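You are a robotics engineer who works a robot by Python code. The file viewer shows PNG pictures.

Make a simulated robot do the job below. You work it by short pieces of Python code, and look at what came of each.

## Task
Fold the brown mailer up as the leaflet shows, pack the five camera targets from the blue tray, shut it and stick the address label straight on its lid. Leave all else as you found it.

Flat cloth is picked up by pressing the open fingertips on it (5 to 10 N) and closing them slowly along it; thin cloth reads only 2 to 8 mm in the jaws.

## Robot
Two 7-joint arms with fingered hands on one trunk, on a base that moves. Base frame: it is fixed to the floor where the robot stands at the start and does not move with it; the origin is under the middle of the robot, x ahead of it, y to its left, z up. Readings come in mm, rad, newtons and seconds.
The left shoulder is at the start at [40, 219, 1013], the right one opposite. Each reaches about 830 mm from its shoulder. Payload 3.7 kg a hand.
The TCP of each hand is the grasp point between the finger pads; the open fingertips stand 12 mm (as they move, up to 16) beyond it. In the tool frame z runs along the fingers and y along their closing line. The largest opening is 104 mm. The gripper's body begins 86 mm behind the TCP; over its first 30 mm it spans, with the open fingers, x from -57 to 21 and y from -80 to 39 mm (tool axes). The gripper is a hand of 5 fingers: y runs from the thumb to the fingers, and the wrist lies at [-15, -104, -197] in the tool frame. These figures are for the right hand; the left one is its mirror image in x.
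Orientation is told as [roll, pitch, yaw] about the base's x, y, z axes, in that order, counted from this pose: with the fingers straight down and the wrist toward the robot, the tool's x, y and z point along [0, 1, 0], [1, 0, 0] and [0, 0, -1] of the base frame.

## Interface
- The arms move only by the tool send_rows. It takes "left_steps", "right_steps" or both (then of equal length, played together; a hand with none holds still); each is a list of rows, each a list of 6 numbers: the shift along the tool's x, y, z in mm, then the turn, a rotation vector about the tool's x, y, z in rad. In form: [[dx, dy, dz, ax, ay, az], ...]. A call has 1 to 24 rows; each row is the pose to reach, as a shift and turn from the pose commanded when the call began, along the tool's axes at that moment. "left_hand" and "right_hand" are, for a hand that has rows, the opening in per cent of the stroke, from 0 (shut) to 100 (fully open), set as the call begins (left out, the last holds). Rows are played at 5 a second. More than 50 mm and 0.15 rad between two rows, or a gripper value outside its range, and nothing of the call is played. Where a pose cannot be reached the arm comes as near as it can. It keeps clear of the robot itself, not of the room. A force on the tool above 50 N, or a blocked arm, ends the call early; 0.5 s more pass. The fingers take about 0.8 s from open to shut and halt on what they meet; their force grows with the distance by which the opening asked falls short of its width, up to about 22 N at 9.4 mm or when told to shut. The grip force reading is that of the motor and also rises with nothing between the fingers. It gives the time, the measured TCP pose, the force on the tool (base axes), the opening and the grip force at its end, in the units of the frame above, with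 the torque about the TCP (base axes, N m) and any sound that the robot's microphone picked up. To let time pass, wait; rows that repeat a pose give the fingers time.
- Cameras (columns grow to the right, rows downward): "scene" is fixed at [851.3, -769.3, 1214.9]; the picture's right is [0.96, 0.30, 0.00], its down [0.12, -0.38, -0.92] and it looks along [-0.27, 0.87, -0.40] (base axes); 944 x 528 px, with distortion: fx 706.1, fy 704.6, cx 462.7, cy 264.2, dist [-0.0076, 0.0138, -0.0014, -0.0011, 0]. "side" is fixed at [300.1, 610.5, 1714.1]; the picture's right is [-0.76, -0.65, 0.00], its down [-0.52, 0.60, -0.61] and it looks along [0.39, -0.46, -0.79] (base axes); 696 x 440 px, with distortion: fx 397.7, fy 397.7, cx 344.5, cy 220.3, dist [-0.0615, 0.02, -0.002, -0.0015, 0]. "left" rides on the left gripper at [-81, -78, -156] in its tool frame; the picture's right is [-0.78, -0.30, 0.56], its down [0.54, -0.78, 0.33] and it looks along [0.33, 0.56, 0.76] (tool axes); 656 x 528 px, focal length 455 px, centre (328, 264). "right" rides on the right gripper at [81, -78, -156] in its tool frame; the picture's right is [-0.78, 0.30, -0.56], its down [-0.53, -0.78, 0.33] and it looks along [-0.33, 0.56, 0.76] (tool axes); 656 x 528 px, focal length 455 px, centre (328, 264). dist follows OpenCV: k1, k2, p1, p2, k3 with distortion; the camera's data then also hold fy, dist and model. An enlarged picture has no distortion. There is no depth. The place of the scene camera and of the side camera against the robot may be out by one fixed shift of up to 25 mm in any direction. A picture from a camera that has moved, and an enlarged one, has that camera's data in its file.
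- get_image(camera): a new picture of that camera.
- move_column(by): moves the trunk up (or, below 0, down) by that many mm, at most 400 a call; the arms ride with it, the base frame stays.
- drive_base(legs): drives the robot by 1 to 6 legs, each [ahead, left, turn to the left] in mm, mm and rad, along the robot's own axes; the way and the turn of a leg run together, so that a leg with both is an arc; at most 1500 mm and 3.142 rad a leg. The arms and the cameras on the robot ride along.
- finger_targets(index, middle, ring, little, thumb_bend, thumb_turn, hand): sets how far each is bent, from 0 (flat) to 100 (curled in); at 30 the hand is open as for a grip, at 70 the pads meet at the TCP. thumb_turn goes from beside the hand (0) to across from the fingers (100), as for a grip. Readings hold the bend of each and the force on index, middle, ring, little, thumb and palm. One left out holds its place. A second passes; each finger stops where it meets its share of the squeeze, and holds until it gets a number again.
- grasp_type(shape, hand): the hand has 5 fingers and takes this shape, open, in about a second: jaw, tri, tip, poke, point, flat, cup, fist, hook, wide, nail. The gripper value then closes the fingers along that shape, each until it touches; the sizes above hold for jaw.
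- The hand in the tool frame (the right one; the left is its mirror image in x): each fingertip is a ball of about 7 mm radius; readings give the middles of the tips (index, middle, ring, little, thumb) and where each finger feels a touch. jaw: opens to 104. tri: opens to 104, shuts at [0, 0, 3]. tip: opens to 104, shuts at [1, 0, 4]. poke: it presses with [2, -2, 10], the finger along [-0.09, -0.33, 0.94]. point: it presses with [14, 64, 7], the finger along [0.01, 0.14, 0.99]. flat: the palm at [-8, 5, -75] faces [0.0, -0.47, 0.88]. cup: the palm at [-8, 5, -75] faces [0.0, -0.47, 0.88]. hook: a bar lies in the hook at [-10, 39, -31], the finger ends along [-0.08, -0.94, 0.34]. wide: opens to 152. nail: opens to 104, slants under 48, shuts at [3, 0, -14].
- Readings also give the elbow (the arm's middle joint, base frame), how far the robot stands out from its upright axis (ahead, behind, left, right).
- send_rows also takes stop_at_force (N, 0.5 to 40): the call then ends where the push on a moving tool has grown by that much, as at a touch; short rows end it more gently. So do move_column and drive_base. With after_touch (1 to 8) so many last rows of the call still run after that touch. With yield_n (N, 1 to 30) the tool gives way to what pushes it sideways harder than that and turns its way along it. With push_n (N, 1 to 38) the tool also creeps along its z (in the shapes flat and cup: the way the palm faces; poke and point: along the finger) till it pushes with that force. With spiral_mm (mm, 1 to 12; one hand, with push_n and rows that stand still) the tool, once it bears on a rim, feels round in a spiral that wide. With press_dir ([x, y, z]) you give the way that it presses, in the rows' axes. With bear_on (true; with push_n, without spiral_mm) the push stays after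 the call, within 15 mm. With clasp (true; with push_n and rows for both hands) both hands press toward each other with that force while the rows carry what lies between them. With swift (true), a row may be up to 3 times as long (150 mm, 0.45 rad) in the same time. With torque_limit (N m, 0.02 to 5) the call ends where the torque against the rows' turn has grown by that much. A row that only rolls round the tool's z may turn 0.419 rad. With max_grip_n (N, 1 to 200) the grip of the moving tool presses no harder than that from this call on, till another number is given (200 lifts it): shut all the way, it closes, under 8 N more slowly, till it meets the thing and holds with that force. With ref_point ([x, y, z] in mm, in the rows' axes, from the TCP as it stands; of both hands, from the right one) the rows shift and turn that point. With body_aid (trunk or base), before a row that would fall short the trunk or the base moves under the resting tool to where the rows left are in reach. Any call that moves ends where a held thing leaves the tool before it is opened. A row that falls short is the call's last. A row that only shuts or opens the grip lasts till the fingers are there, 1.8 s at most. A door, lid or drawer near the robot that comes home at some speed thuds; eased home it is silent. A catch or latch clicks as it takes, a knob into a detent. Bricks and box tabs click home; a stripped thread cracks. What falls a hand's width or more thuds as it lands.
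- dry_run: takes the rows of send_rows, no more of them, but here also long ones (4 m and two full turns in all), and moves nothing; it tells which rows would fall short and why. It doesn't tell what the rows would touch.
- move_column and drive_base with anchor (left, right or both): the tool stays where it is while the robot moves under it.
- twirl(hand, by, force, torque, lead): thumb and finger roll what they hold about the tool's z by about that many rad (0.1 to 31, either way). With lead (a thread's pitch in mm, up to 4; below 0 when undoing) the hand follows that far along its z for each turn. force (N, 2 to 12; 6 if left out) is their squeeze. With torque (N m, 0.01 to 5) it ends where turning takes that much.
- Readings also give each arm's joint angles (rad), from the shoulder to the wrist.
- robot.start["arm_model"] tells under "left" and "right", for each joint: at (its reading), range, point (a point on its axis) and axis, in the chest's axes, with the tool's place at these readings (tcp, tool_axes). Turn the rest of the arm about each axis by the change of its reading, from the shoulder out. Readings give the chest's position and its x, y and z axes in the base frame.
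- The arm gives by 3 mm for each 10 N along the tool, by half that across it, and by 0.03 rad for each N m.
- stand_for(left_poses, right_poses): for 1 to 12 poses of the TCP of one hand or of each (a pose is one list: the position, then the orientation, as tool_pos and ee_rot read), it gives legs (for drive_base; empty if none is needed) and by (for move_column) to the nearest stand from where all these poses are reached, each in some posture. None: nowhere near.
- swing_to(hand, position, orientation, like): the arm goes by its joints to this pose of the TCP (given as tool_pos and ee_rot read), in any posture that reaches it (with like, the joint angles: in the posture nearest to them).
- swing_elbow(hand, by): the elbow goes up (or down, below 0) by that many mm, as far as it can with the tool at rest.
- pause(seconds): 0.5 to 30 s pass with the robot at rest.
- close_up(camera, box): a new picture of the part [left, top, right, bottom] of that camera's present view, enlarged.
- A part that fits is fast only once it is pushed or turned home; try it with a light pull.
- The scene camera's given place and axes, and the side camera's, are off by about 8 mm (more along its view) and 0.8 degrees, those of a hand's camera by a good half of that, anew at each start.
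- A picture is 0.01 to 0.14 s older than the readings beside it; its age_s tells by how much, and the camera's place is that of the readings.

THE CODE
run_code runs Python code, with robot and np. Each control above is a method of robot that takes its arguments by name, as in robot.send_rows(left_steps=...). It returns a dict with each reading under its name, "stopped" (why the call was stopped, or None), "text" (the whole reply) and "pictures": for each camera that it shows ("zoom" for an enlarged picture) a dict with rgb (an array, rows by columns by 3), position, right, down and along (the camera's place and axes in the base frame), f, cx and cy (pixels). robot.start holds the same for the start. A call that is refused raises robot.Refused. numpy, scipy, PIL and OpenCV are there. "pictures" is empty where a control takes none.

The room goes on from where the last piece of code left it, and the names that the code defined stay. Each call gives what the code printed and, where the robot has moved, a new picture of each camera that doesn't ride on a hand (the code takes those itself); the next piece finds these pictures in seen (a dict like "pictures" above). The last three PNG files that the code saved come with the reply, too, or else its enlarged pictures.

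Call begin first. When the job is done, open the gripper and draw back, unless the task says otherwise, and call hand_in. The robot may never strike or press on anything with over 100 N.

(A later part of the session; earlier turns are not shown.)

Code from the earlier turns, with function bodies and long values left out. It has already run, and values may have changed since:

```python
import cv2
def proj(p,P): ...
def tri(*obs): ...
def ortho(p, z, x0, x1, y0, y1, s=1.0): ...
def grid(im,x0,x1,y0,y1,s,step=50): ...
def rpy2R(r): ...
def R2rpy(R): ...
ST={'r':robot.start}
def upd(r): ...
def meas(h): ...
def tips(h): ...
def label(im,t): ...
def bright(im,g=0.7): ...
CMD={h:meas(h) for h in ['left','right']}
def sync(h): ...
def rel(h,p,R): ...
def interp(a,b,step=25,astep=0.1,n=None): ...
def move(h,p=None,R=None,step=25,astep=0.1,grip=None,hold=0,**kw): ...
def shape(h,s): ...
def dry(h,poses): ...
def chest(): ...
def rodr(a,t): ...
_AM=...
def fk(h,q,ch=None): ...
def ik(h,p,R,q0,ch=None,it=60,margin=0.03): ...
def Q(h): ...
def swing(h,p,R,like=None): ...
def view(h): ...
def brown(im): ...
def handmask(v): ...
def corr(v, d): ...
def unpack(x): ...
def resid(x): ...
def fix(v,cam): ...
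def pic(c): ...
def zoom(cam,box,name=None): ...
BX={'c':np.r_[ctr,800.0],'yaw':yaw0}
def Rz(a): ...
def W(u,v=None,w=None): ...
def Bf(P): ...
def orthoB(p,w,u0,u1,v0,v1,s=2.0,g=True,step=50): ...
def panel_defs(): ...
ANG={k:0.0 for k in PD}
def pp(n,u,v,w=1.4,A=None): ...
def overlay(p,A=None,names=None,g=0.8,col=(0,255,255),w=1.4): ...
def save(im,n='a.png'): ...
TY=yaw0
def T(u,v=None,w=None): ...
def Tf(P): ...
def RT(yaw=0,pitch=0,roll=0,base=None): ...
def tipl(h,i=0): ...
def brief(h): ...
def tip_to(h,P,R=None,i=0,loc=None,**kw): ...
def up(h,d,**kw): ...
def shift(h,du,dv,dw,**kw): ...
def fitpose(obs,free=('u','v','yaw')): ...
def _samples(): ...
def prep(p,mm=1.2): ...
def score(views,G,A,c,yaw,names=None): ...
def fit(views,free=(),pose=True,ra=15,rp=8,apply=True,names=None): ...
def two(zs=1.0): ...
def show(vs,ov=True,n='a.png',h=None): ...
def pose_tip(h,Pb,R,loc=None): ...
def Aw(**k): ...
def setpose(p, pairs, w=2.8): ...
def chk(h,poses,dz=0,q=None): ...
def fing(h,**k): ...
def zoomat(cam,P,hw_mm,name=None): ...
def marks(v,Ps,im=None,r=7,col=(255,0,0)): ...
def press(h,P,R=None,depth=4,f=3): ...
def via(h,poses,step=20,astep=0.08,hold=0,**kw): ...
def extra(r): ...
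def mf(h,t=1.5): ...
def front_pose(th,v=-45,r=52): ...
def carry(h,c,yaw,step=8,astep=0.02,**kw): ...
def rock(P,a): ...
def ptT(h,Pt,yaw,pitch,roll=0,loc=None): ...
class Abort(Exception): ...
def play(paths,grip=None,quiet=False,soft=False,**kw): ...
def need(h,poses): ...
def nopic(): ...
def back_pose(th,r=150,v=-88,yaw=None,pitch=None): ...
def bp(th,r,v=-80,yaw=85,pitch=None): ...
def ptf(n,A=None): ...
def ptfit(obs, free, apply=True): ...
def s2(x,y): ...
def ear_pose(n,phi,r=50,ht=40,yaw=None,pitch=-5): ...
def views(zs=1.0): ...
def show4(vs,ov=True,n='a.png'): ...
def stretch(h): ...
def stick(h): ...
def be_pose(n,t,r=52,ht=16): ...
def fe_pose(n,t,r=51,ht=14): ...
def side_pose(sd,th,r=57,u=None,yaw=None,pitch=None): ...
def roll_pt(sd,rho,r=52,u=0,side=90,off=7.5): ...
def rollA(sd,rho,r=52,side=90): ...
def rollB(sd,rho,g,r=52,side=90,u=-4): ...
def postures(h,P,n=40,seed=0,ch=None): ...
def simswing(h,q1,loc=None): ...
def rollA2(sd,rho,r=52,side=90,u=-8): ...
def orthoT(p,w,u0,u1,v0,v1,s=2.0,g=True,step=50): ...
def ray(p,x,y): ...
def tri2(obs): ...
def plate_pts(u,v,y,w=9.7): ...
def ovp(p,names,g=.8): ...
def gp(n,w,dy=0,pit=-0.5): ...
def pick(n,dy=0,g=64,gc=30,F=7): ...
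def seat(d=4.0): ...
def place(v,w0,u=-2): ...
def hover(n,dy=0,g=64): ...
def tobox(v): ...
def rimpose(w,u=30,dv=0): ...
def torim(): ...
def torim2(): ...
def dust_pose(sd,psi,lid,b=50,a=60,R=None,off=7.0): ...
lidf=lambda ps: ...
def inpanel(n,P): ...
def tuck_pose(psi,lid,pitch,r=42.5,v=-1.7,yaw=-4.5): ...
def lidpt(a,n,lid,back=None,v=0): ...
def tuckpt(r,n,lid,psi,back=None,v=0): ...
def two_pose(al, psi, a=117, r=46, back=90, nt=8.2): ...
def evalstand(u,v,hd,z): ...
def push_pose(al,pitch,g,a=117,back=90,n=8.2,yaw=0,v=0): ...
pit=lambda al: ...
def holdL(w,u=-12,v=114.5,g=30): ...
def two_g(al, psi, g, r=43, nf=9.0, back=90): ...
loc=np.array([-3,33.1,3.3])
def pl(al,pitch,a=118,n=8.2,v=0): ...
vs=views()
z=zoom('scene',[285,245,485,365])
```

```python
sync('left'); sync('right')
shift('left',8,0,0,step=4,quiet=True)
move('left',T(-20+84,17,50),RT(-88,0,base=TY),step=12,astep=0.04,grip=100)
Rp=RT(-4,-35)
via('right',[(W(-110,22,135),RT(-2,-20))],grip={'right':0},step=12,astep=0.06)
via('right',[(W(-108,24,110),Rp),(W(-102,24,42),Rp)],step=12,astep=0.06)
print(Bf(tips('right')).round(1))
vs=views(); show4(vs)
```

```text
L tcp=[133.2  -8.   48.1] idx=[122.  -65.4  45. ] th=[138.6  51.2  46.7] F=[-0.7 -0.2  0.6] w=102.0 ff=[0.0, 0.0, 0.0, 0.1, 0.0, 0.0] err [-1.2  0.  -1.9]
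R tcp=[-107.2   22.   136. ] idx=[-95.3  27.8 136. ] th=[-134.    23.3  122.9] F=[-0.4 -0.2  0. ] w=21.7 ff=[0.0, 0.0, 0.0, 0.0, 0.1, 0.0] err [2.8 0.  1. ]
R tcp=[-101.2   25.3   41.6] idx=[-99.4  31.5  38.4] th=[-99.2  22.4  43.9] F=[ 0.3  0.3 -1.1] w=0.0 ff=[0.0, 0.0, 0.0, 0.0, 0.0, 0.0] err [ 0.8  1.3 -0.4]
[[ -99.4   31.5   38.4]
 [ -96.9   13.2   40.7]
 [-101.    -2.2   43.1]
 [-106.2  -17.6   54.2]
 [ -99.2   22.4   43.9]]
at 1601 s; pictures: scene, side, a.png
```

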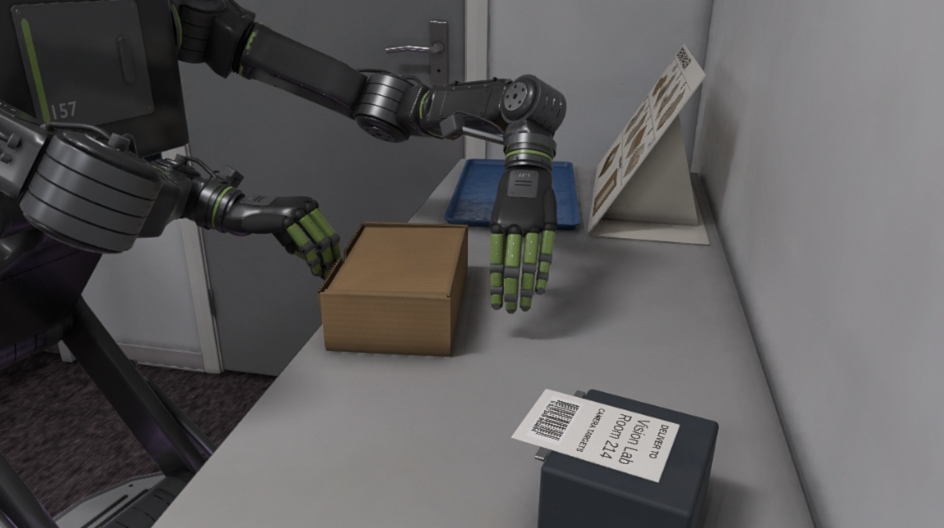

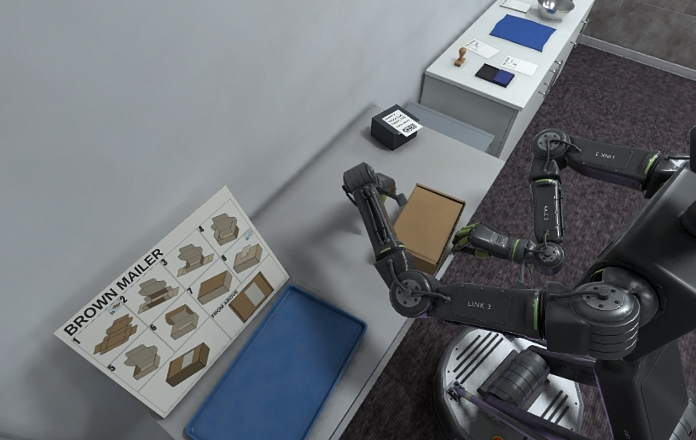

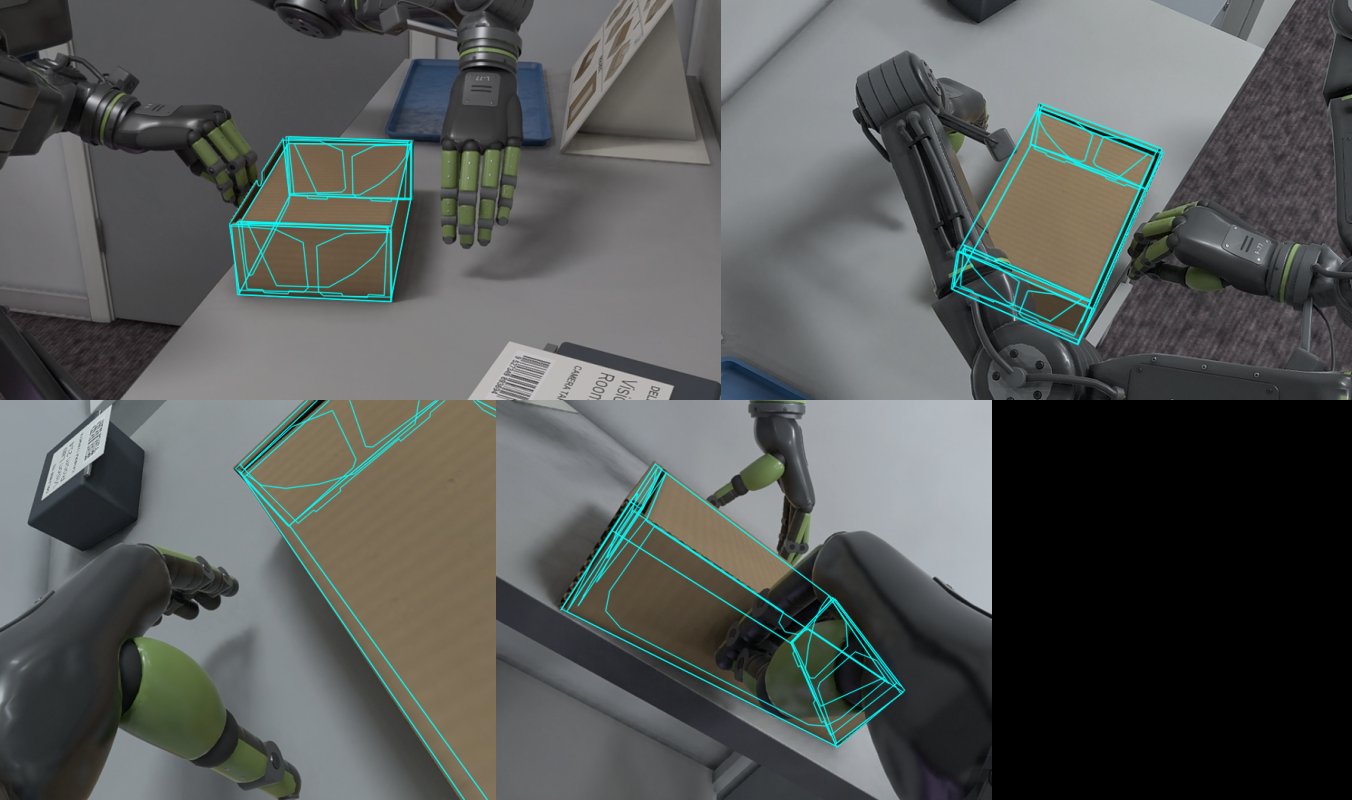

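```python
print(Tf(meas('right')[0]))
move('right',T(-108,22,42),RT(0,-35,base=TY),step=3,hold=2,stop_at_force=4)
print(brief('left'))
BX['c']=T(-21,8,0); BX['yaw']=TY+np.radians(1)
vs=views(); fit(vs,free=('lid','front'),ra=3,rp=9); show4(vs)
```

```text
[-173.969   20.095   41.6  ]
STOPPED stopped in row 22 (right hand): the force on the tool changed by as mu
R tcp=[-41.2  21.2  42.7] idx=[-39.1  27.4  39.6] th=[-39.4  18.2  44.9] F=[-1.7  0.8  0.9] w=0.0 ff=[0.0, 1.2, 0.0, 0.0, 0.1, 0.0] err [0. 0. 0.]
L tcp=[135.   -8.9  48.4] idx=[124.3 -66.4  45.3] th=[139.9  50.3  47. ] F=[ 1.9 -0.7 -0.1] w=101.4 ff=[1.9, 0.1, 0.0, 0.1, 0.0, 0.1]
pose [-21.9  11.5   0. ] 3.6 {'front': 87.1, 'back': 89.9, 'lid': 91.3, 'tuck': 90.0, 'feL': 87.0, 'beL': 94.0, 'dustL': 88.0, 'sideL': 90.0, 'stripL': 90.0, 'inL': 90.0, 'feR': 86.9, 'beR': 87.0, 'dustR': 88.0, 'sideR': 90.0, 'stripR': 90.0, 'inR': 90.0} score 478
at 1606 s; pictures: scene, side, a.png
```

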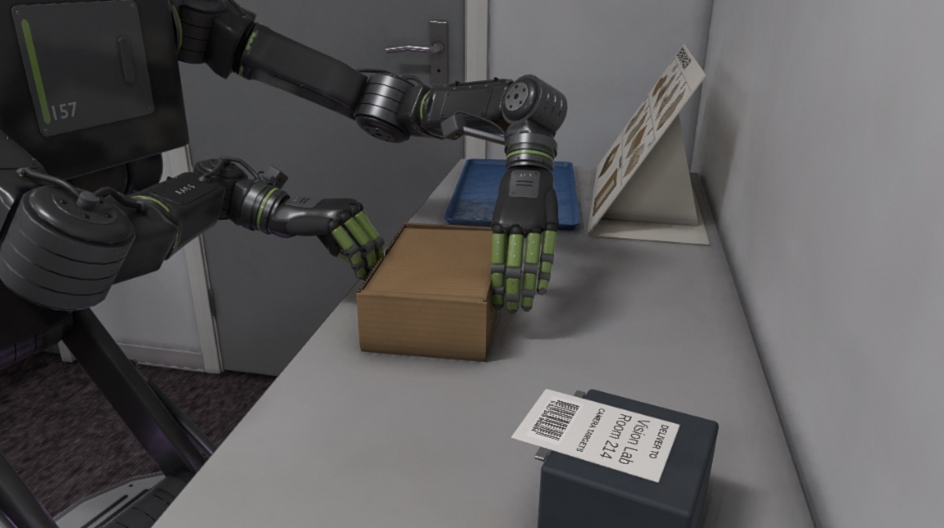

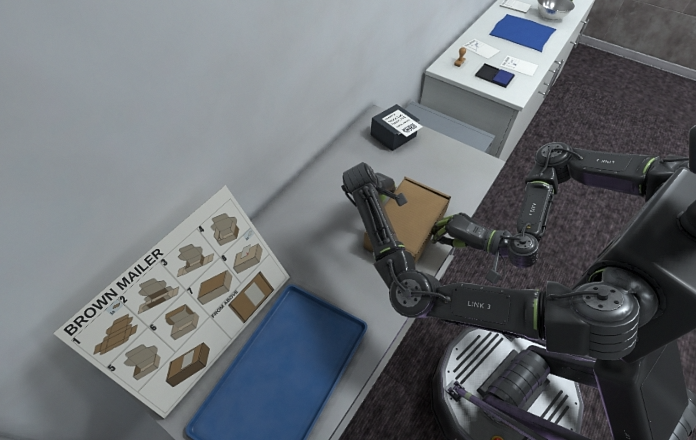

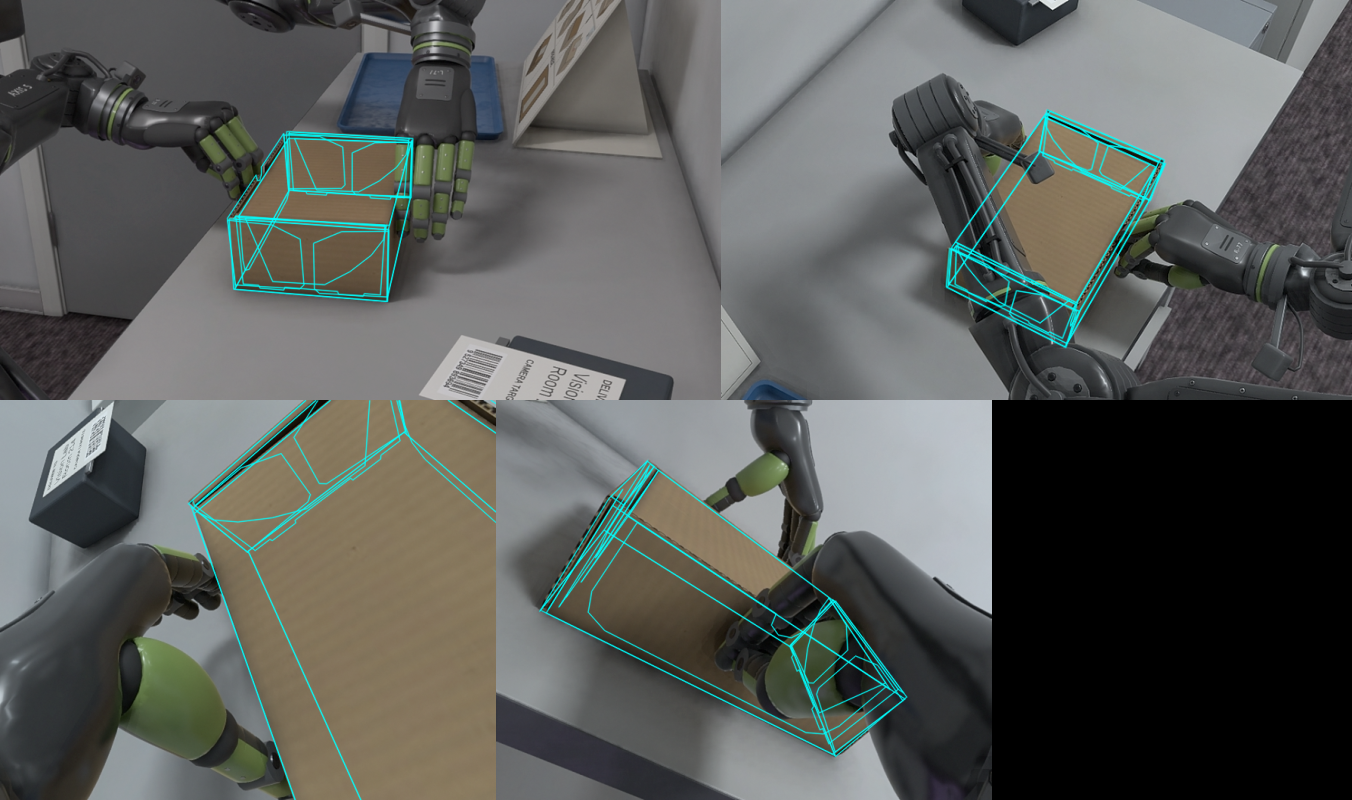

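```python
sync('right'); sync('left')
shift('right',-30,0,10,step=8,quiet=True); shift('left',14,0,0,step=5,quiet=True)
up('left',130,step=20)
via('right',[(T(-150,10,130),RT(0,-35,base=TY)),(T(-60,-200,150),RT(-10,-45,base=TY))],grip={'right':50},step=25)
print(ST['r']['right_joints'] if 'right_joints' in ST['r'] else Q('right'))
z1=zoom('scene',[490,360,750,528]); z2=zoomat('side',T(190,-305,60),130); z3=zoom('side',[150,240,310,400])
show([z1,z2],ov=False,h=528,n='a.png'); show([pic('right'),z3],ov=False,h=640,n='b.png')
```

```text
L tcp=[100.   -1.9 177.5] idx=[ 92.8 -60.6 174.7] th=[101.7  58.3 176.7] F=[-0.8 -0.8  0.4] w=101.7 ff=[0.0, 0.0, 0.1, 0.0, 0.1, 0.0] err [-0.8 -1.1 -0.9]
R tcp=[ -55.9 -210.3  150. ] idx=[ -29.4 -210.7  170.2] th=[ -77.6 -204.5  124.1] F=[-0.5  0.7  0.2] w=50.3 ff=[0.1, 0.1, 0.0, 0.1, 0.0, 0.0] err [-4.5 -1.6  0. ]
[ 1.295  0.705 -1.71   2.225 -0.239 -1.478  1.677]
at 1614 s; pictures: scene, side, a.png, b.png
```

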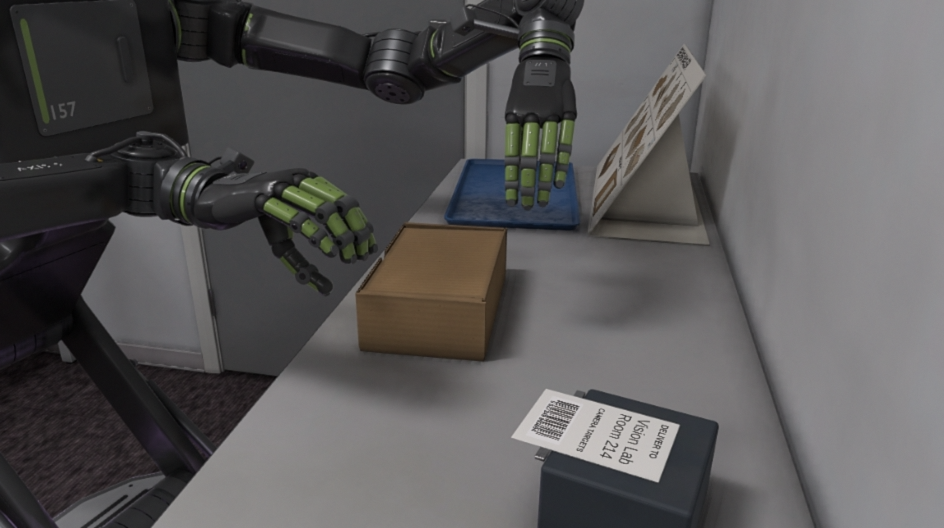

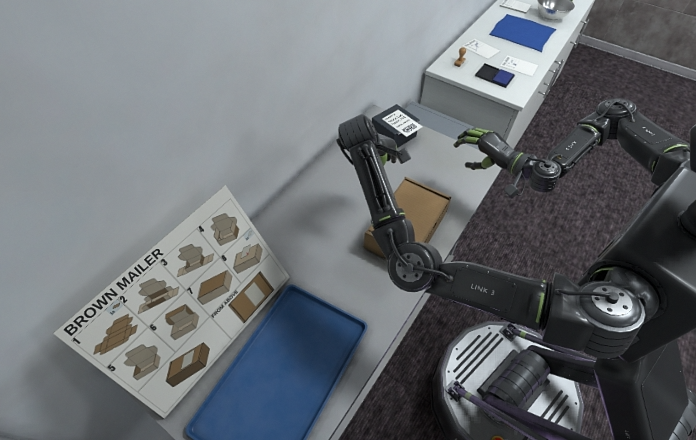

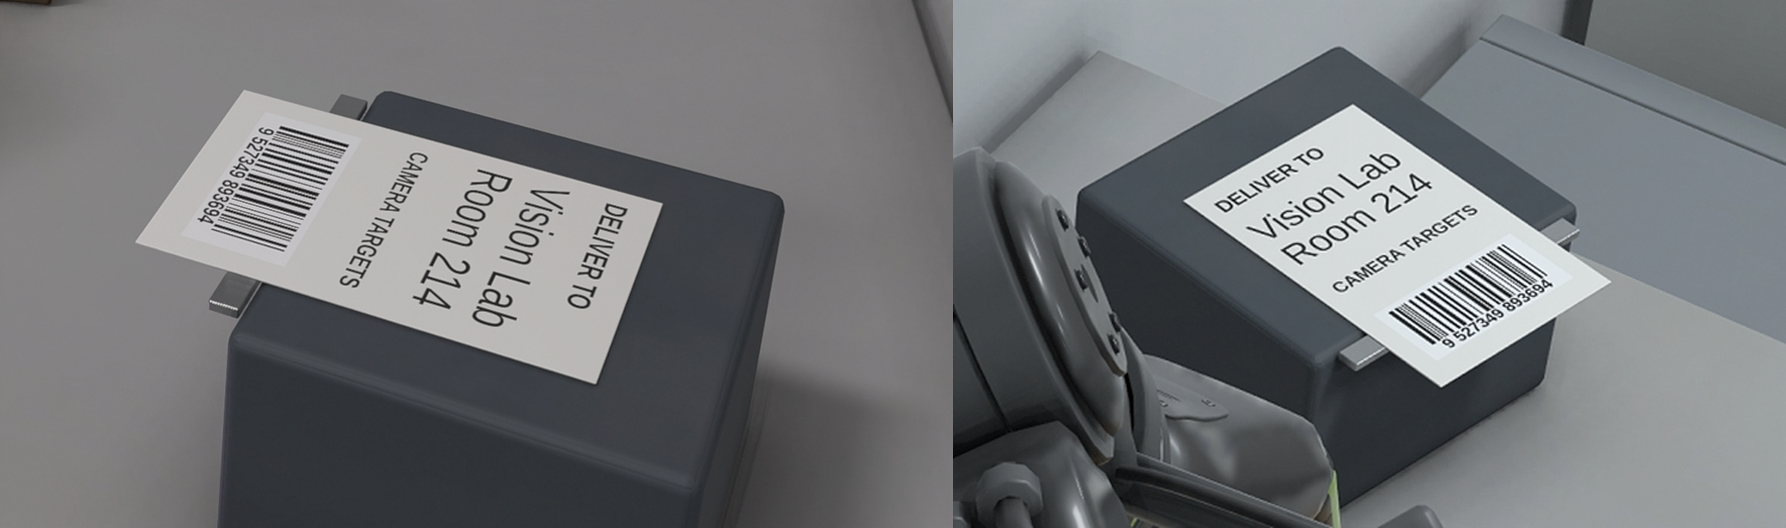

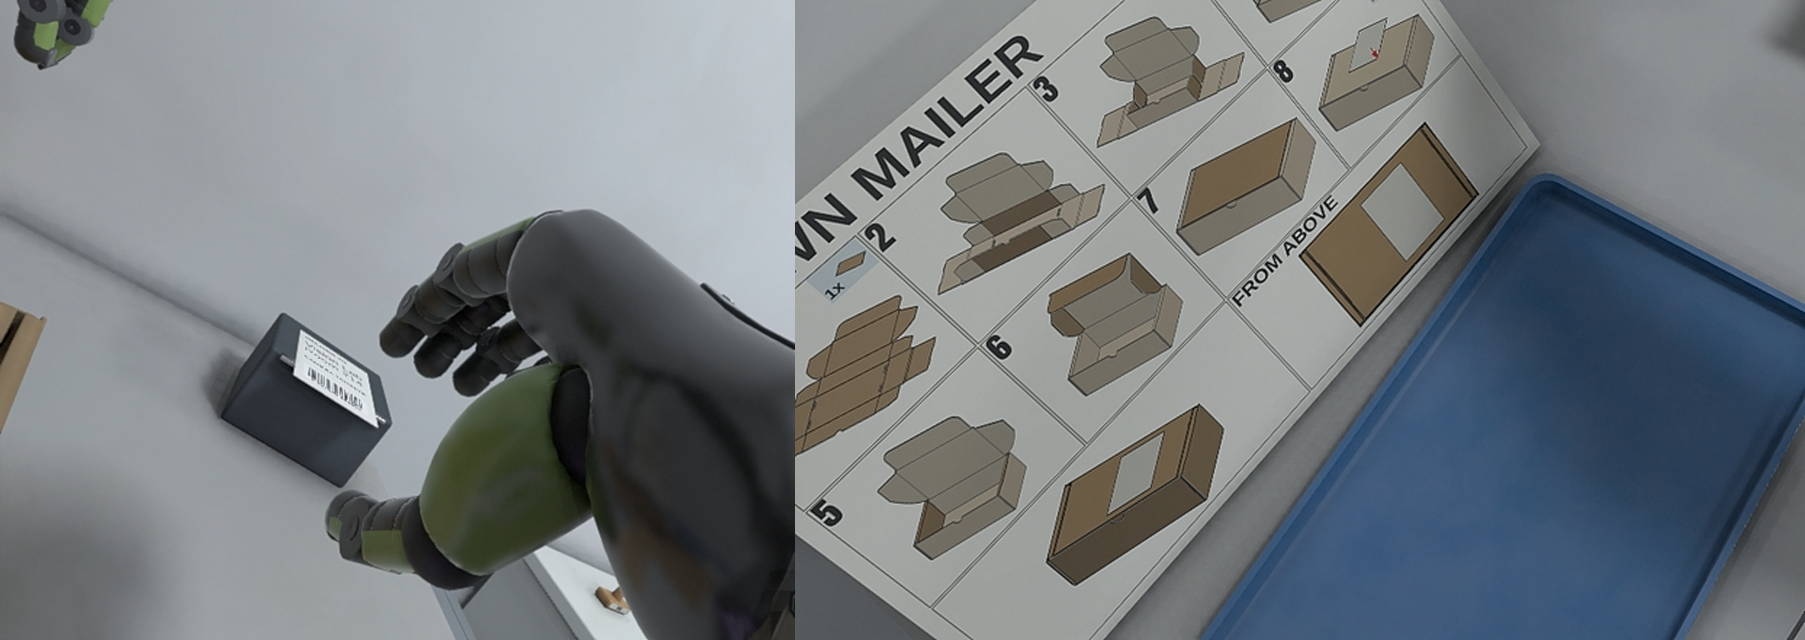

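```python
z3=zoom('side',[220,262,285,330]); save(z3['rgb'],'a.png'); print(z3['rgb'].shape)
z4=zoom('right',[170,245,335,410]); save(z4['rgb'],'b.png'); print(z4['rgb'].shape)
```

```text
(441, 696, 3)
(528, 656, 3)
at 1614 s; pictures: a.png, b.png
```

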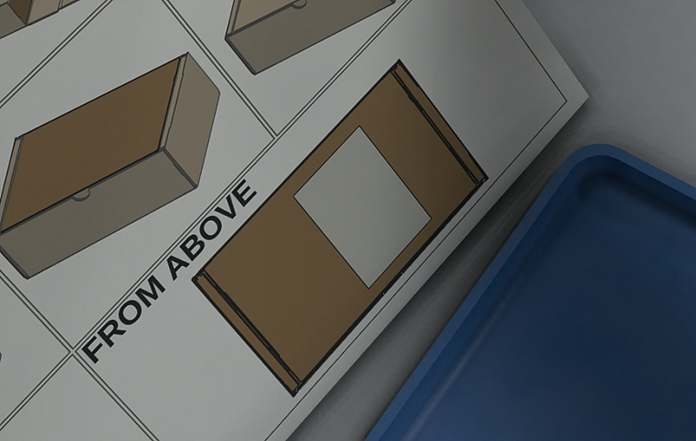

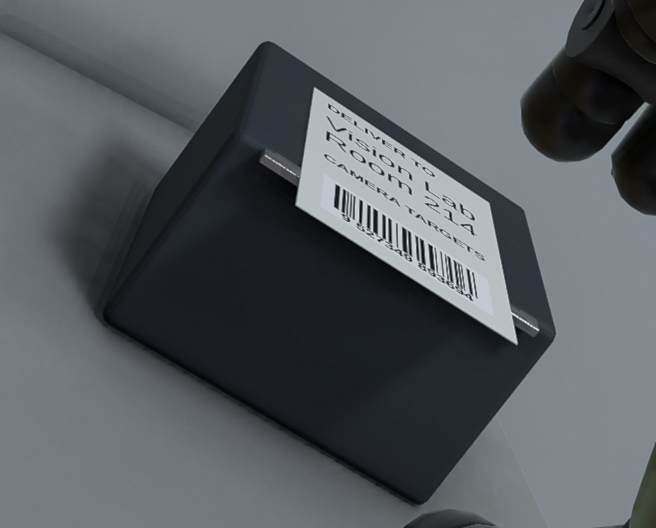

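```python
src=np.float32([[192,279],[399,60],[488,179],[295,395]])  # back-left, back-right, front-right, front-left
dst=np.float32([[73,117],[73,-117],[-73,-117],[-73,117]])
H=cv2.getPerspectiveTransform(src,dst)
print(cv2.perspectiveTransform(np.float32([[[294,196],[360,125],[431,218],[369,289]]]),H).round(1))
def labelquad(p,guess,thr=None,show_=False):
    # refine 4 label edges by subpixel gradient search; guess: 4x2 px
    g=cv2.cvtColor(p['rgb'],cv2.COLOR_RGB2GRAY).astype(np.float32); g=cv2.GaussianBlur(g,(0,0),0.8)
    from scipy.ndimage import map_coordinates
    q=np.array(guess,float); c=q.mean(0); lines=[]
    for i in range(4):
        a,b=q[i],q[(i+1)%4]; d=(b-a)/np.linalg.norm(b-a); n=np.array([-d[1],d[0]]); n*=np.sign(n@((a+b)/2-c))
        pts=[];wt=[]
        for t in np.linspace(.08,.92,40):
            m=a+t*(b-a); s=np.arange(-5,5.01,.25); P=m+s[:,None]*n
            v=map_coordinates(g,[P[:,1],P[:,0]],order=1); dv=-np.gradient(v); k=np.argmax(dv)
            pts.append(P[k]); wt.append(dv[k])
        pts=np.array(pts,np.float32); vx,vy,x0,y0=cv2.fitLine(pts,cv2.DIST_WELSCH,1.0,.01,.01).ravel(); lines.append(np.cross([x0,y0,1],[x0+vx,y0+vy,1]))
    out=[np.cross(lines[i-1],lines[i]) for i in range(4)]
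    return np.array([o[:2]/o[2] for o in out])
LB=np.array([(772.6,-274.9,876.4),(760.9,-349.2,875.7),(873.1,-367.5,878.4),(884.5,-294.8,878.5)])
q1=labelquad(z1,np.array([[244,90],[136,242],[596,384],[663,203]])*z1['rgb'].shape[0]/528)
q2=labelquad(z2,(np.array([[1444,387],[1610,282],[1353,104],[1184,201]])-[953,0])*z2['rgb'].shape[0]/528)
q4=labelquad(z4,[[295,206],[517,345],[489,203],[314,87]])
print(q1,q2,q4)
```

```text
[[[ 57.1  17.3]
  [ 57.6 -59. ]
  [-56.  -58.1]
  [-57.4  18.3]]]
[[241.202  88.39 ]
 [133.315 239.338]
 [589.853 380.203]
 [656.176 201.047]] [[407.876 322.963]
 [550.001 234.999]
 [333.626  86.547]
 [191.845 167.26 ]] [[295.212 205.051]
 [517.673 345.34 ]
 [488.736 202.225]
 [313.683  86.191]]
at 1614 s; pictures: none, as the robot has not moved
```

```python
C=[]
for i in range(4):
    X,e=tri((z1,*q1[i]),(z2,*q2[i]),(z4,*q4[i])); X2,e2=tri((z1,*q1[i]),(z2,*q2[i])); C.append(X); print(Tf(X).round(1),e,Tf(X2).round(1),e2)
C=np.array(C); print([np.linalg.norm(C[i]-C[(i+1)%4]).round(1) for i in range(4)])
ax=(C[2]+C[3]-C[0]-C[1])/2; print(np.degrees(np.arctan2(ax[1],ax[0])-TY))
# PnP from the right camera alone
def pnp(p,q,L=114.,Wd=76.):
    from scipy.optimize import least_squares
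    from scipy.spatial.transform import Rotation as Ro
    M=np.array([[-L/2,Wd/2,0],[-L/2,-Wd/2,0],[L/2,-Wd/2,0],[L/2,Wd/2,0]])
    return M
# lip and body
for nm,a,b in (('lipL',(343,95),(1353-953,370)),('lipR',(209,303),(1579-953,232))):
    X,e=tri((z1,a[0]*z1['rgb'].shape[0]/528,a[1]*z1['rgb'].shape[0]/528),(z2,b[0]*z2['rgb'].shape[0]/528,b[1]*z2['rgb'].shape[0]/528)); 
    print(nm,Tf(X).round(1),e,'along',((X-(C[0]+C[1])/2)@ax/np.linalg.norm(ax)).round(1))
```

```text
[ 137.1 -254.6   75.3] [1.3, 1.2, 1.7] [ 137.2 -252.7   75.4] [0.4, 0.4]
[ 117.6 -327.6   75.6] [1.2, 1.3, 1.9] [ 118.  -325.9   75.5] [0.3, 0.3]
[ 227.3 -356.6   75.8] [1.0, 1.4, 1.7] [ 227.6 -354.9   75.6] [0.2, 0.2]
[ 246.7 -283.5   75.6] [1.0, 1.4, 1.7] [ 247.  -281.7   75.5] [0.2, 0.2]
[np.float64(75.6), np.float64(113.4), np.float64(75.6), np.float64(113.3)]
-14.803258414409942
lipL [ 164.1 -246.1   73.1] [0.4, 0.4] along 24.0
lipR [ 138.4 -343.1   73.7] [0.4, 0.4] along 23.9
at 1614 s; pictures: none, as the robot has not moved
```

```python
shape('right','tri'); sync('right')
for g in (40,20,8,0):
    move('right',grip=g,hold=3,quiet=True,max_grip_n=5); print(g,ST['r']['right_grip_width'],ST['r']['right_fingertips'],ST['r']['right_bend'],ST['r']['right_finger forces'])
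move('right',grip=35,hold=3,quiet=True)
LA=ax/np.linalg.norm(ax); LA[2]=0; LF=(C[0]+C[1])/2; LY=-14.8
for th in (58,63,68):
    R=RT(LY,-th,base=TY); print(th); chk('right',[(LF-40*LA+[0,0,10],R),(LF+11*LA,R)])
print(_AM['right']['rng'].round(2))
p=pic('right'); s=pic('scene'); show([s,p],ov=False)
```

```text
40 41.0 [[9.1, 27.6, 3.8], [-9.1, 27.7, 5.0], [-25.2, -6.9, -54.8], [-35.8, -8.8, -62.3], [0.1, -28.9, 3.2]] [54.0, 54.0, 95.0, 96.0, 54.0, 100.0] [0.0, 0.0, 0.0, 0.0, 0.0, 0.1]
20 21.0 [[9.1, 16.6, 3.9], [-9.1, 17.3, 4.6], [-25.2, -6.9, -54.8], [-35.8, -8.8, -62.3], [-0.1, -17.0, 2.4]] [62.0, 62.0, 95.0, 96.0, 62.0, 100.0] [0.1, 0.0, 0.0, 0.1, 0.0, 0.1]
8 8.0 [[9.1, 10.5, 4.1], [-8.9, 11.4, 3.9], [-25.2, -6.9, -54.8], [-37.5, -8.0, -61.7], [0.2, -11.5, 3.1]] [67.0, 67.0, 95.0, 96.0, 67.0, 100.0] [0.0, 0.0, 0.0, 0.0, 0.0, 0.0]
0 0.0 [[8.6, 4.7, 3.4], [-9.1, 3.7, 4.4], [-25.3, -6.1, -61.3], [-36.5, -6.7, -68.2], [-0.5, -4.5, 1.9]] [71.0, 71.0, 100.0, 100.0, 70.0, 100.0] [0.0, 0.1, 0.0, 0.0, 0.0, 0.0]
58
 q [ 1.18  0.52 -1.73  1.42 -0.63 -1.09  2.07] err 0.1 0.0 elbow [-340. -407.  219.] wrist [-130. -239.  101.]
 q [ 1.18  0.39 -1.73  1.12 -0.67 -0.94  2.18] err 0.1 0.0 elbow [-317. -375.  215.] wrist [ -81. -252.   91.]
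63
 q [ 1.15  0.49 -1.75  1.37 -0.75 -1.14  2.15] err 0.1 0.0 elbow [-339. -401.  210.] wrist [-131. -238.   82.]
 q [ 1.15  0.36 -1.74  1.06 -0.79 -1.    2.28] err 0.0 0.0 elbow [-316. -367.  206.] wrist [ -82. -251.   72.]
68
 q [ 1.12  0.47 -1.76  1.31 -0.86 -1.19  2.23] err 0.1 0.0 elbow [-338. -393.  201.] wrist [-130. -239.   62.]
 q [ 1.13  0.33 -1.76  0.98 -0.9  -1.06  2.38] err 0.0 0.0 elbow [-314. -356.  197.] wrist [ -80. -252.   52.]
[[-1.15  2.97]
 [-0.4   2.57]
 [-2.57  2.57]
 [ 0.03  2.51]
 [-2.86  2.86]
 [-2.01  2.01]
 [-3.    3.  ]]
at 1623 s; pictures: scene, side, a.png
```

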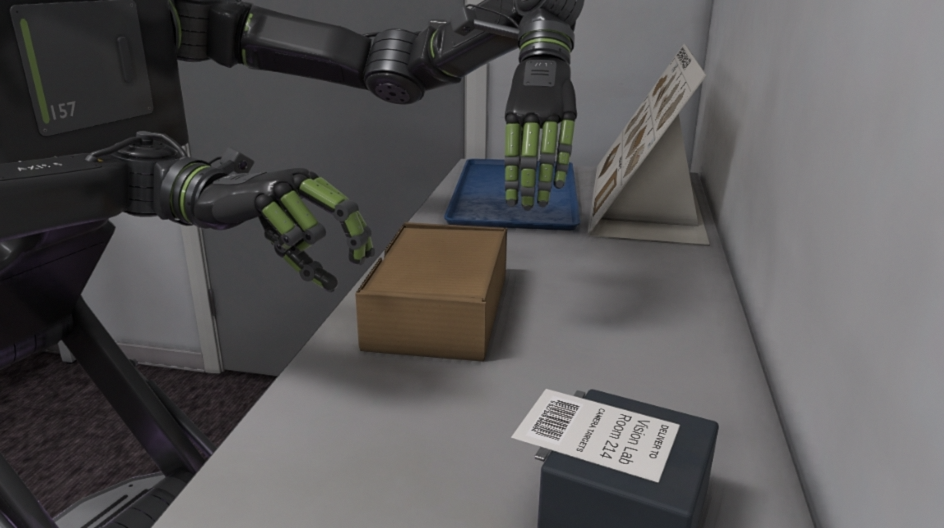

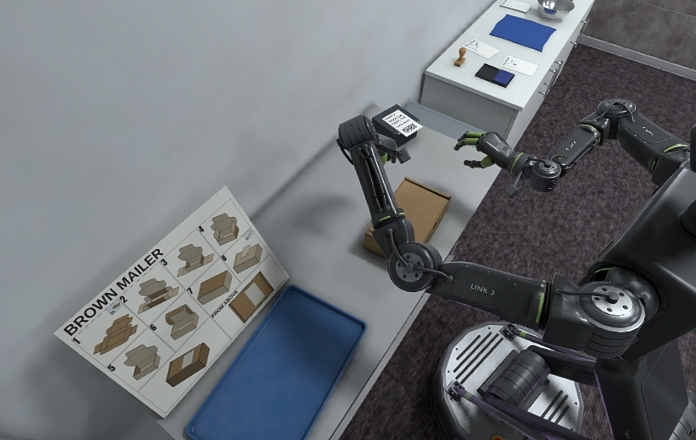

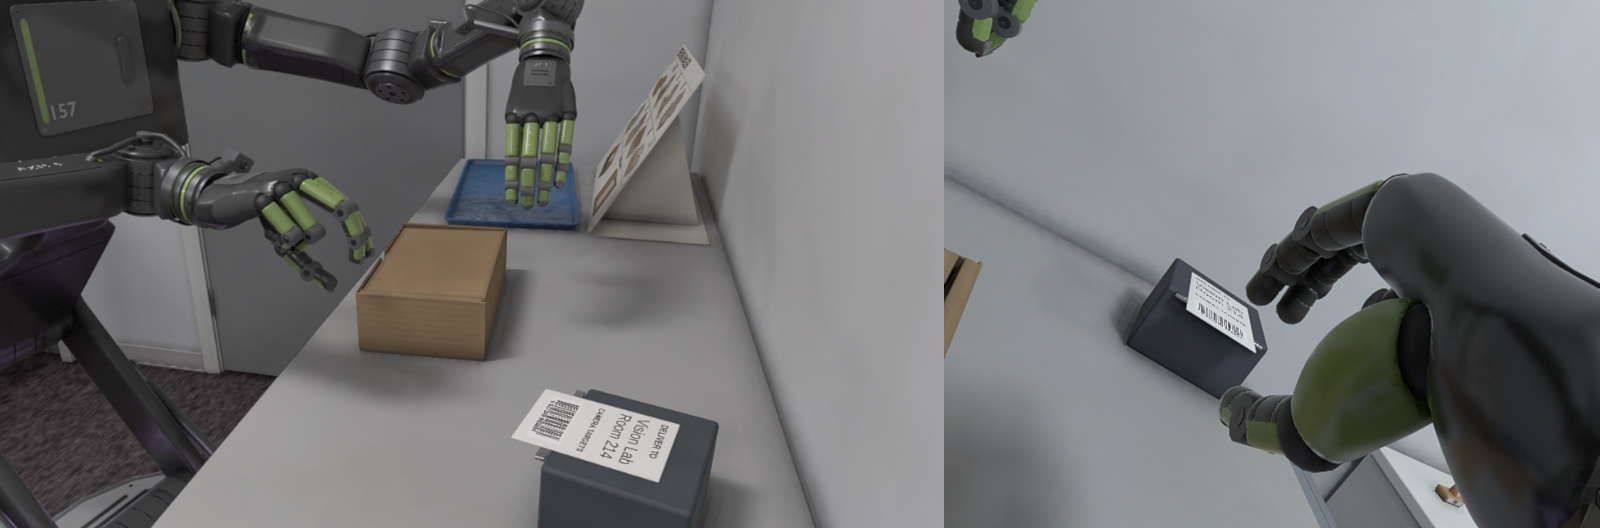

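```python
from scipy.spatial.transform import Rotation as Ro
def PU(yaw,phi,base=TY): return RT(yaw,-(90-phi),base=base)@Rz(np.pi)
p0,R0_=CMD['right']
axw=np.array([0,104,197.]); axw/=np.linalg.norm(axw)
pm=T(-20,-260,190)
Rstart=RT(LY,-42,base=TY); print('hand axis',(Rstart@axw)@Rz(TY))
for sg in (1,-1):
    print(sg)
    seq=[(pm,Rstart)]+[(pm,Rstart@Ro.from_rotvec(axw*sg*a).as_matrix()) for a in (np.pi/3,2*np.pi/3,np.pi)]+[(LF-45*LA+[0,0,10],PU(LY,0)),(LF+11*LA,PU(LY,0)),(LF-100*LA+[0,0,60],PU(LY,0)),(W(-47,-20,140),PU(0,20,BX['yaw'])),(W(-47,-20,100),PU(0,20,BX['yaw']))]
    chk('right',seq)
    print(dry('right',seq)[:400])
```

```text
hand axis [ 0.908 -0.24  -0.345]
1
 q [ 1.42  0.78 -1.62  2.09  0.   -1.32  1.61] err 0.0 0.0 elbow [-382. -468.  295.] wrist [-227. -221.  267.]
 q [ 1.13  0.74 -1.32  2.09 -0.03 -1.49  2.44] err 0.0 0.0 elbow [-391. -456.  230.] wrist [-229. -212.  255.]
 q [ 0.65  0.45 -0.75  2.08 -0.13 -1.54  2.97] err 0.0 0.0 elbow [-408. -376.  110.] wrist [-225. -198.  255.]
 q [ 0.35 -0.37 -0.05  2.08 -0.3  -1.36  2.97] err 8.5 0.043 elbow [-417. -125.   61.] wrist [-223. -207.  266.]
 q [ 0.54 -0.37  0.15  1.49 -0.29 -1.06  2.97] err 9.2 0.049 elbow [-368. -141.   88.] wrist [-108. -232.  188.]
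 q [ 0.73 -0.37  0.29  1.17 -0.34 -0.9   2.97] err 7.8 0.042 elbow [-327. -154.  124.] wrist [ -53. -245.  178.]
 q [ 0.45 -0.37  0.04  1.81 -0.29 -1.31  2.97] err 11.0 0.056 elbow [-390. -133.   75.] wrist [-162. -220.  239.]
 q [ 0.28 -0.37 -0.48  2.07 -0.23 -1.82  2.97] err 60.0 0.237 elbow [-436. -112.   56.] wrist [-240.  -87.  273.]
 q [ 0.18 -0.37 -0.48  2.03 -0.24 -1.7   2.97] err 53.0 0.221 elbow [-462. -105.   48.] wrist [-239.  -82.  238.]
right hand would fall short: row 8, 9 (row 8: the arm would meet the robot's body; short by 69.0 mm and 1.536 rad; another posture of the arm reaches the last pose; with body_aid the robot looks for a place from which the rows are in reach)
right fingertips at the last pose, as now bent (base frame): [[543.0, -62.0, 876.0], [540.0, -44.0, 876.0], [492.0, -36.0, 926.0], [485.0, -26.0, 929.0], [558.
-1
 q [ 1.42  0.78 -1.62  2.09  0.   -1.32  1.61] err 0.0 0.0 elbow [-382. -468.  295.] wrist [-227. -221.  267.]
 q [ 1.72  0.71 -1.93  2.08  0.14 -1.16  0.77] err 0.0 0.0 elbow [-365. -457.  362.] wrist [-220. -215.  279.]
 q [ 2.    0.53 -2.28  2.06  0.34 -1.06 -0.01] err 0.0 0.0 elbow [-342. -413.  438.] wrist [-216. -201.  279.]
 q [ 2.16  0.3  -2.54  2.06  0.49 -1.04 -0.8 ] err 0.0 0.0 elbow [-325. -352.  489.] wrist [-219. -192.  267.]
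 q [ 1.84  0.19 -2.54  1.47  0.6  -0.7  -1.  ] err 0.1 0.0 elbow [-275. -329.  399.] wrist [-103. -215.  190.]
 q [ 1.73  0.12 -2.54  1.15  0.76 -0.53 -1.2 ] err 0.0 0.0 elbow [-261. -310.  366.] wrist [ -49. -229.  180.]
 q [ 2.    0.28 -2.49  1.78  0.62 -0.85 -0.99] err 0.0 0.0 elbow [-301. -350.  447.] wrist [-156. -201.  240.]
 q [ 2.16 -0.13 -2.2   1.85  1.31 -0.81 -1.32] err 0.0 0.0 elbow [-289. -218.  496.] wrist [-218.   -6.  306.]
 q [ 2.08 -0.17 -2.26  1.83  1.19 -0.8  -1.22] err 0.0 0.0 elbow [-275. -208.  471.] wrist [-218.   -6.  266.]
right hand would fall short: row 8, 9 (row 8: the arm would meet the robot's body; short by 69.0 mm and 1.536 rad; another posture of the arm reaches the last pose; with body_aid the robot looks for a place from which the rows are in reach)
right fingertips at the last pose, as now bent (base frame): [[543.0, -62.0, 876.0], [540.0, -44.0, 876.0], [492.0, -36.0, 926.0], [485.0, -26.0, 929.0], [558.
at 1623 s; pictures: scene, side
```

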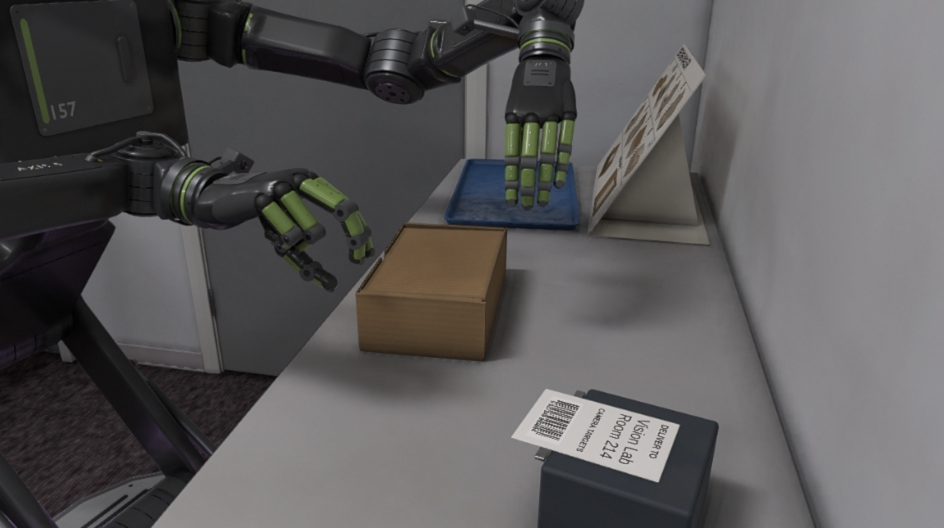

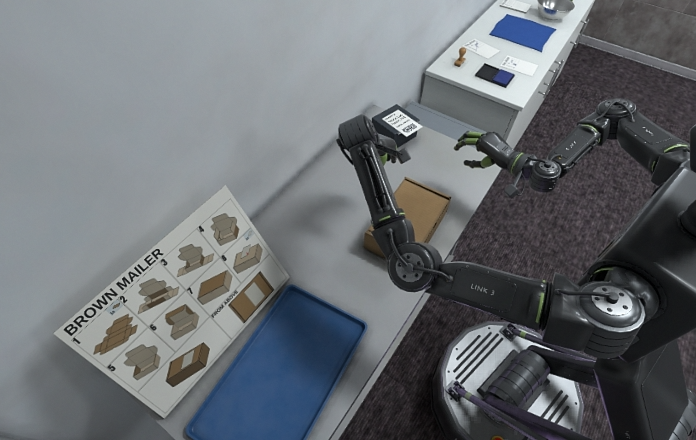

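```python
sync('left'); sync('right')
via('left',[(T(50,200,180),RT(-80,0,base=TY)),(T(30,225,120),RT(-75,0,base=TY))],step=25)
pm=T(0,-270,190)
seq=[(pm,Rstart)]+[(pm,Rstart@Ro.from_rotvec(-axw*a).as_matrix()) for a in (np.pi/4,np.pi/2)]
need('right',seq); via('right',seq,step=25,astep=0.12); print(Q('right').round(2))
seq=[(pm,Rstart@Ro.from_rotvec(-axw*a).as_matrix()) for a in (3*np.pi/4,)]+[(pm,PU(LY,0))]
need('right',seq); via('right',seq,step=25,astep=0.12); print(Q('right').round(2))
seq=[(LF-45*LA+[0,0,10],PU(LY,0)),(LF+11*LA,PU(LY,0)),(LF-100*LA+[0,0,60],PU(LY,0)),(W(-47,-150,150),PU(-5,10,BX['yaw'])),(W(-47,-20,140),PU(0,20,BX['yaw'])),(W(-47,-20,100),PU(0,20,BX['yaw']))]
print(dry('right',seq)[:300]); chk('right',seq)
save(pic('right')['rgb'],'a.png')
```

```text
L tcp=[ 65.7 210.3 121.9] idx=[ 71.3 151.5 119. ] th=[ 54.4 269.5 121.2] F=[ 0.2 -0.6 -0.2] w=101.7 ff=[0.0, 0.0, 0.0, 0.0, 0.1, 0.1] err [0.3 0.5 1.9]
R tcp=[   8.1 -281.6  190.6] idx=[  24.8 -266.   176.6] th=[  -7.5 -302.2  193.7] F=[-0.  -0.3  1.2] w=34.6 ff=[0.0, 0.0, 0.0, 0.0, 0.1, 0.0] err [4.1 0.7 0.6]
[ 1.89  0.61 -2.13  1.98  0.26 -1.02  0.37]
R tcp=[   6.7 -282.   190.3] idx=[   7.6 -292.2  165.5] th=[  10.1 -283.1  216.1] F=[ 0.5  0.2 -0.6] w=34.6 ff=[0.0, 0.0, 0.1, 0.1, 0.1, 0.1] err [2.7 0.3 0.3]
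[ 1.98  0.52 -2.21  1.95  0.7  -1.04 -1.3 ]
every row is in reach
right fingertips at the last pose, as now bent (base frame): [[543.0, -62.0, 876.0], [540.0, -44.0, 876.0], [492.0, -36.0, 926.0], [485.0, -26.0, 929.0], [558.0, -50.0, 924.0]]
 q [ 1.68  0.35 -2.24  1.47  0.56 -0.82 -1.29] err 0.0 0.0 elbow [-290. -370.  354.] wrist [-103. -215.  190.]
 q [ 1.62  0.24 -2.25  1.14  0.7  -0.65 -1.43] err 0.0 0.0 elbow [-273. -340.  334.] wrist [ -49. -229.  180.]
 q [ 1.84  0.44 -2.23  1.78  0.59 -0.98 -1.24] err 0.0 0.0 elbow [-312. -393.  397.] wrist [-156. -201.  240.]
 q [ 1.96  0.35 -2.14  2.1   0.82 -1.06 -1.29] err 0.0 0.0 elbow [-306. -364.  437.] wrist [-235. -122.  287.]
 q [ 1.94  0.01 -1.99  1.86  1.18 -1.07 -1.43] err 0.0 0.0 elbow [-267. -263.  438.] wrist [-218.   -6.  306.]
 q [ 1.86 -0.02 -2.06  1.84  1.08 -1.05 -1.36] err 0.0 0.0 elbow [-258. -256.  414.] wrist [-218.   -6.  266.]
at 1634 s; pictures: scene, side, a.png
```

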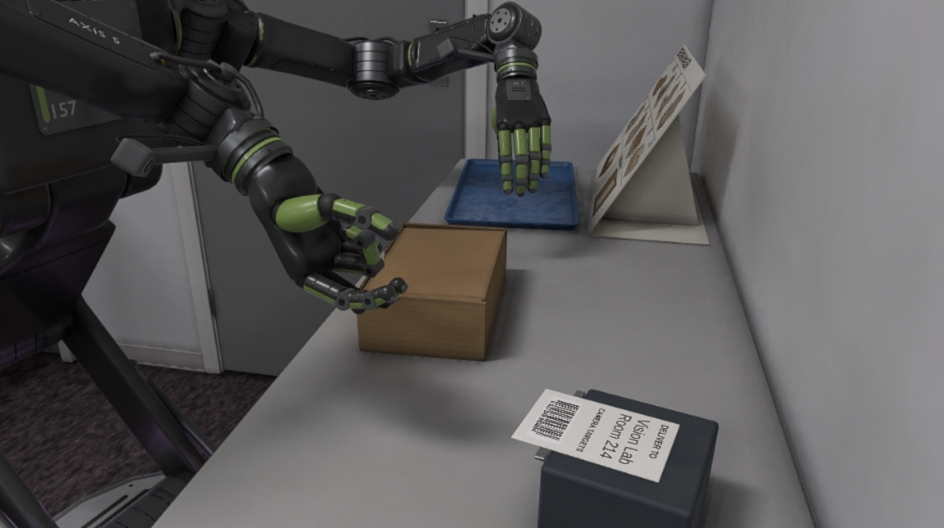

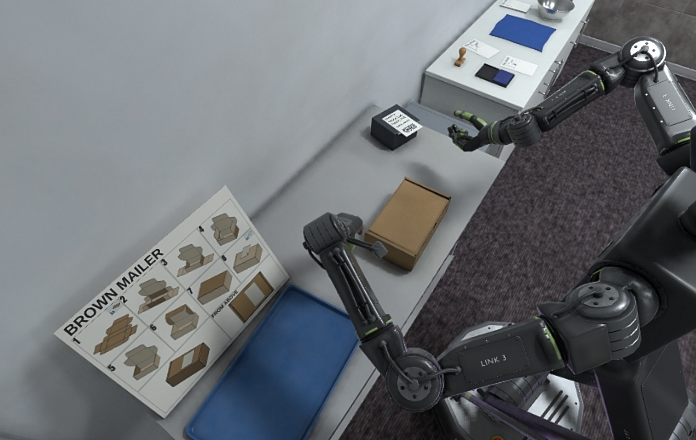

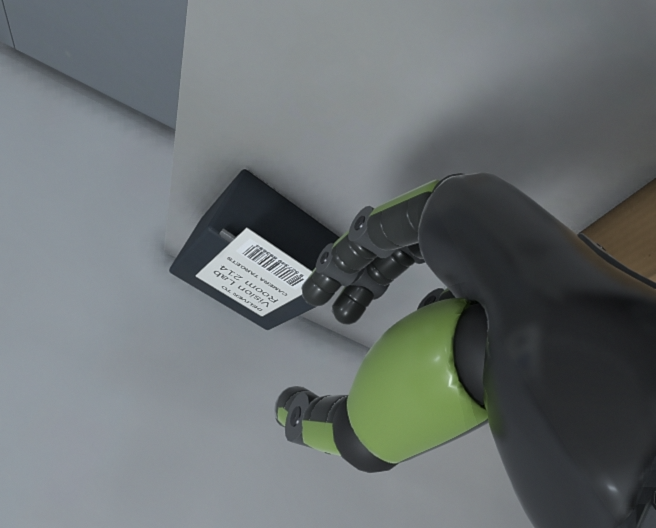

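```python
LF=np.array([*LF[:2],875.5])
via('right',[(LF-70*LA+[0,0,40],PU(LY,0)),(LF-25*LA,PU(LY,0))],step=15,hold=3,grip={'right':28})
def lf(P): d=np.atleast_2d(P)-LF; return np.c_[d@LA,d@np.cross([0,0,1],LA),d[:,2]].round(1)
print(lf(tips('right')))
z1=zoomat('scene',LF,110); z2=zoomat('side',LF,110); p=pic('right')
def mark(p,pts,col=(255,0,0),r=3):
    im=np.ascontiguousarray(bright(p['rgb'],.9))
    for a in proj(p,np.array(pts)): cv2.circle(im,tuple(np.round(a).astype(int)),r,col,1,cv2.LINE_AA)
    return im
pts=list(C)+list(tips('right')[[0,1,4]])
save(np.hstack([cv2.resize(mark(v,pts),(int(v['rgb'].shape[1]*528/v['rgb'].shape[0]),528)) for v in (z1,p)]),'a.png'); save(mark(z2,pts),'b.png')
```

```text
R tcp=[ 109.4 -302.7   77.3] idx=[ 110.5 -312.8   55.4] th=[ 112.2 -304.2   99.5] F=[-0.3 -0.6 -0.1] w=30.1 ff=[0.1, 0.0, 0.0, 0.0, 0.0, 0.1] err [3.4 0.8 1.8]
[[-17.9  -7.4 -20.1]
 [-18.2  10.8 -18.9]
 [-77.5  26.5   8.6]
 [-83.8  38.1  10.6]
 [-19.    1.3  24. ]]
at 1637 s; pictures: scene, side, a.png, b.png
```

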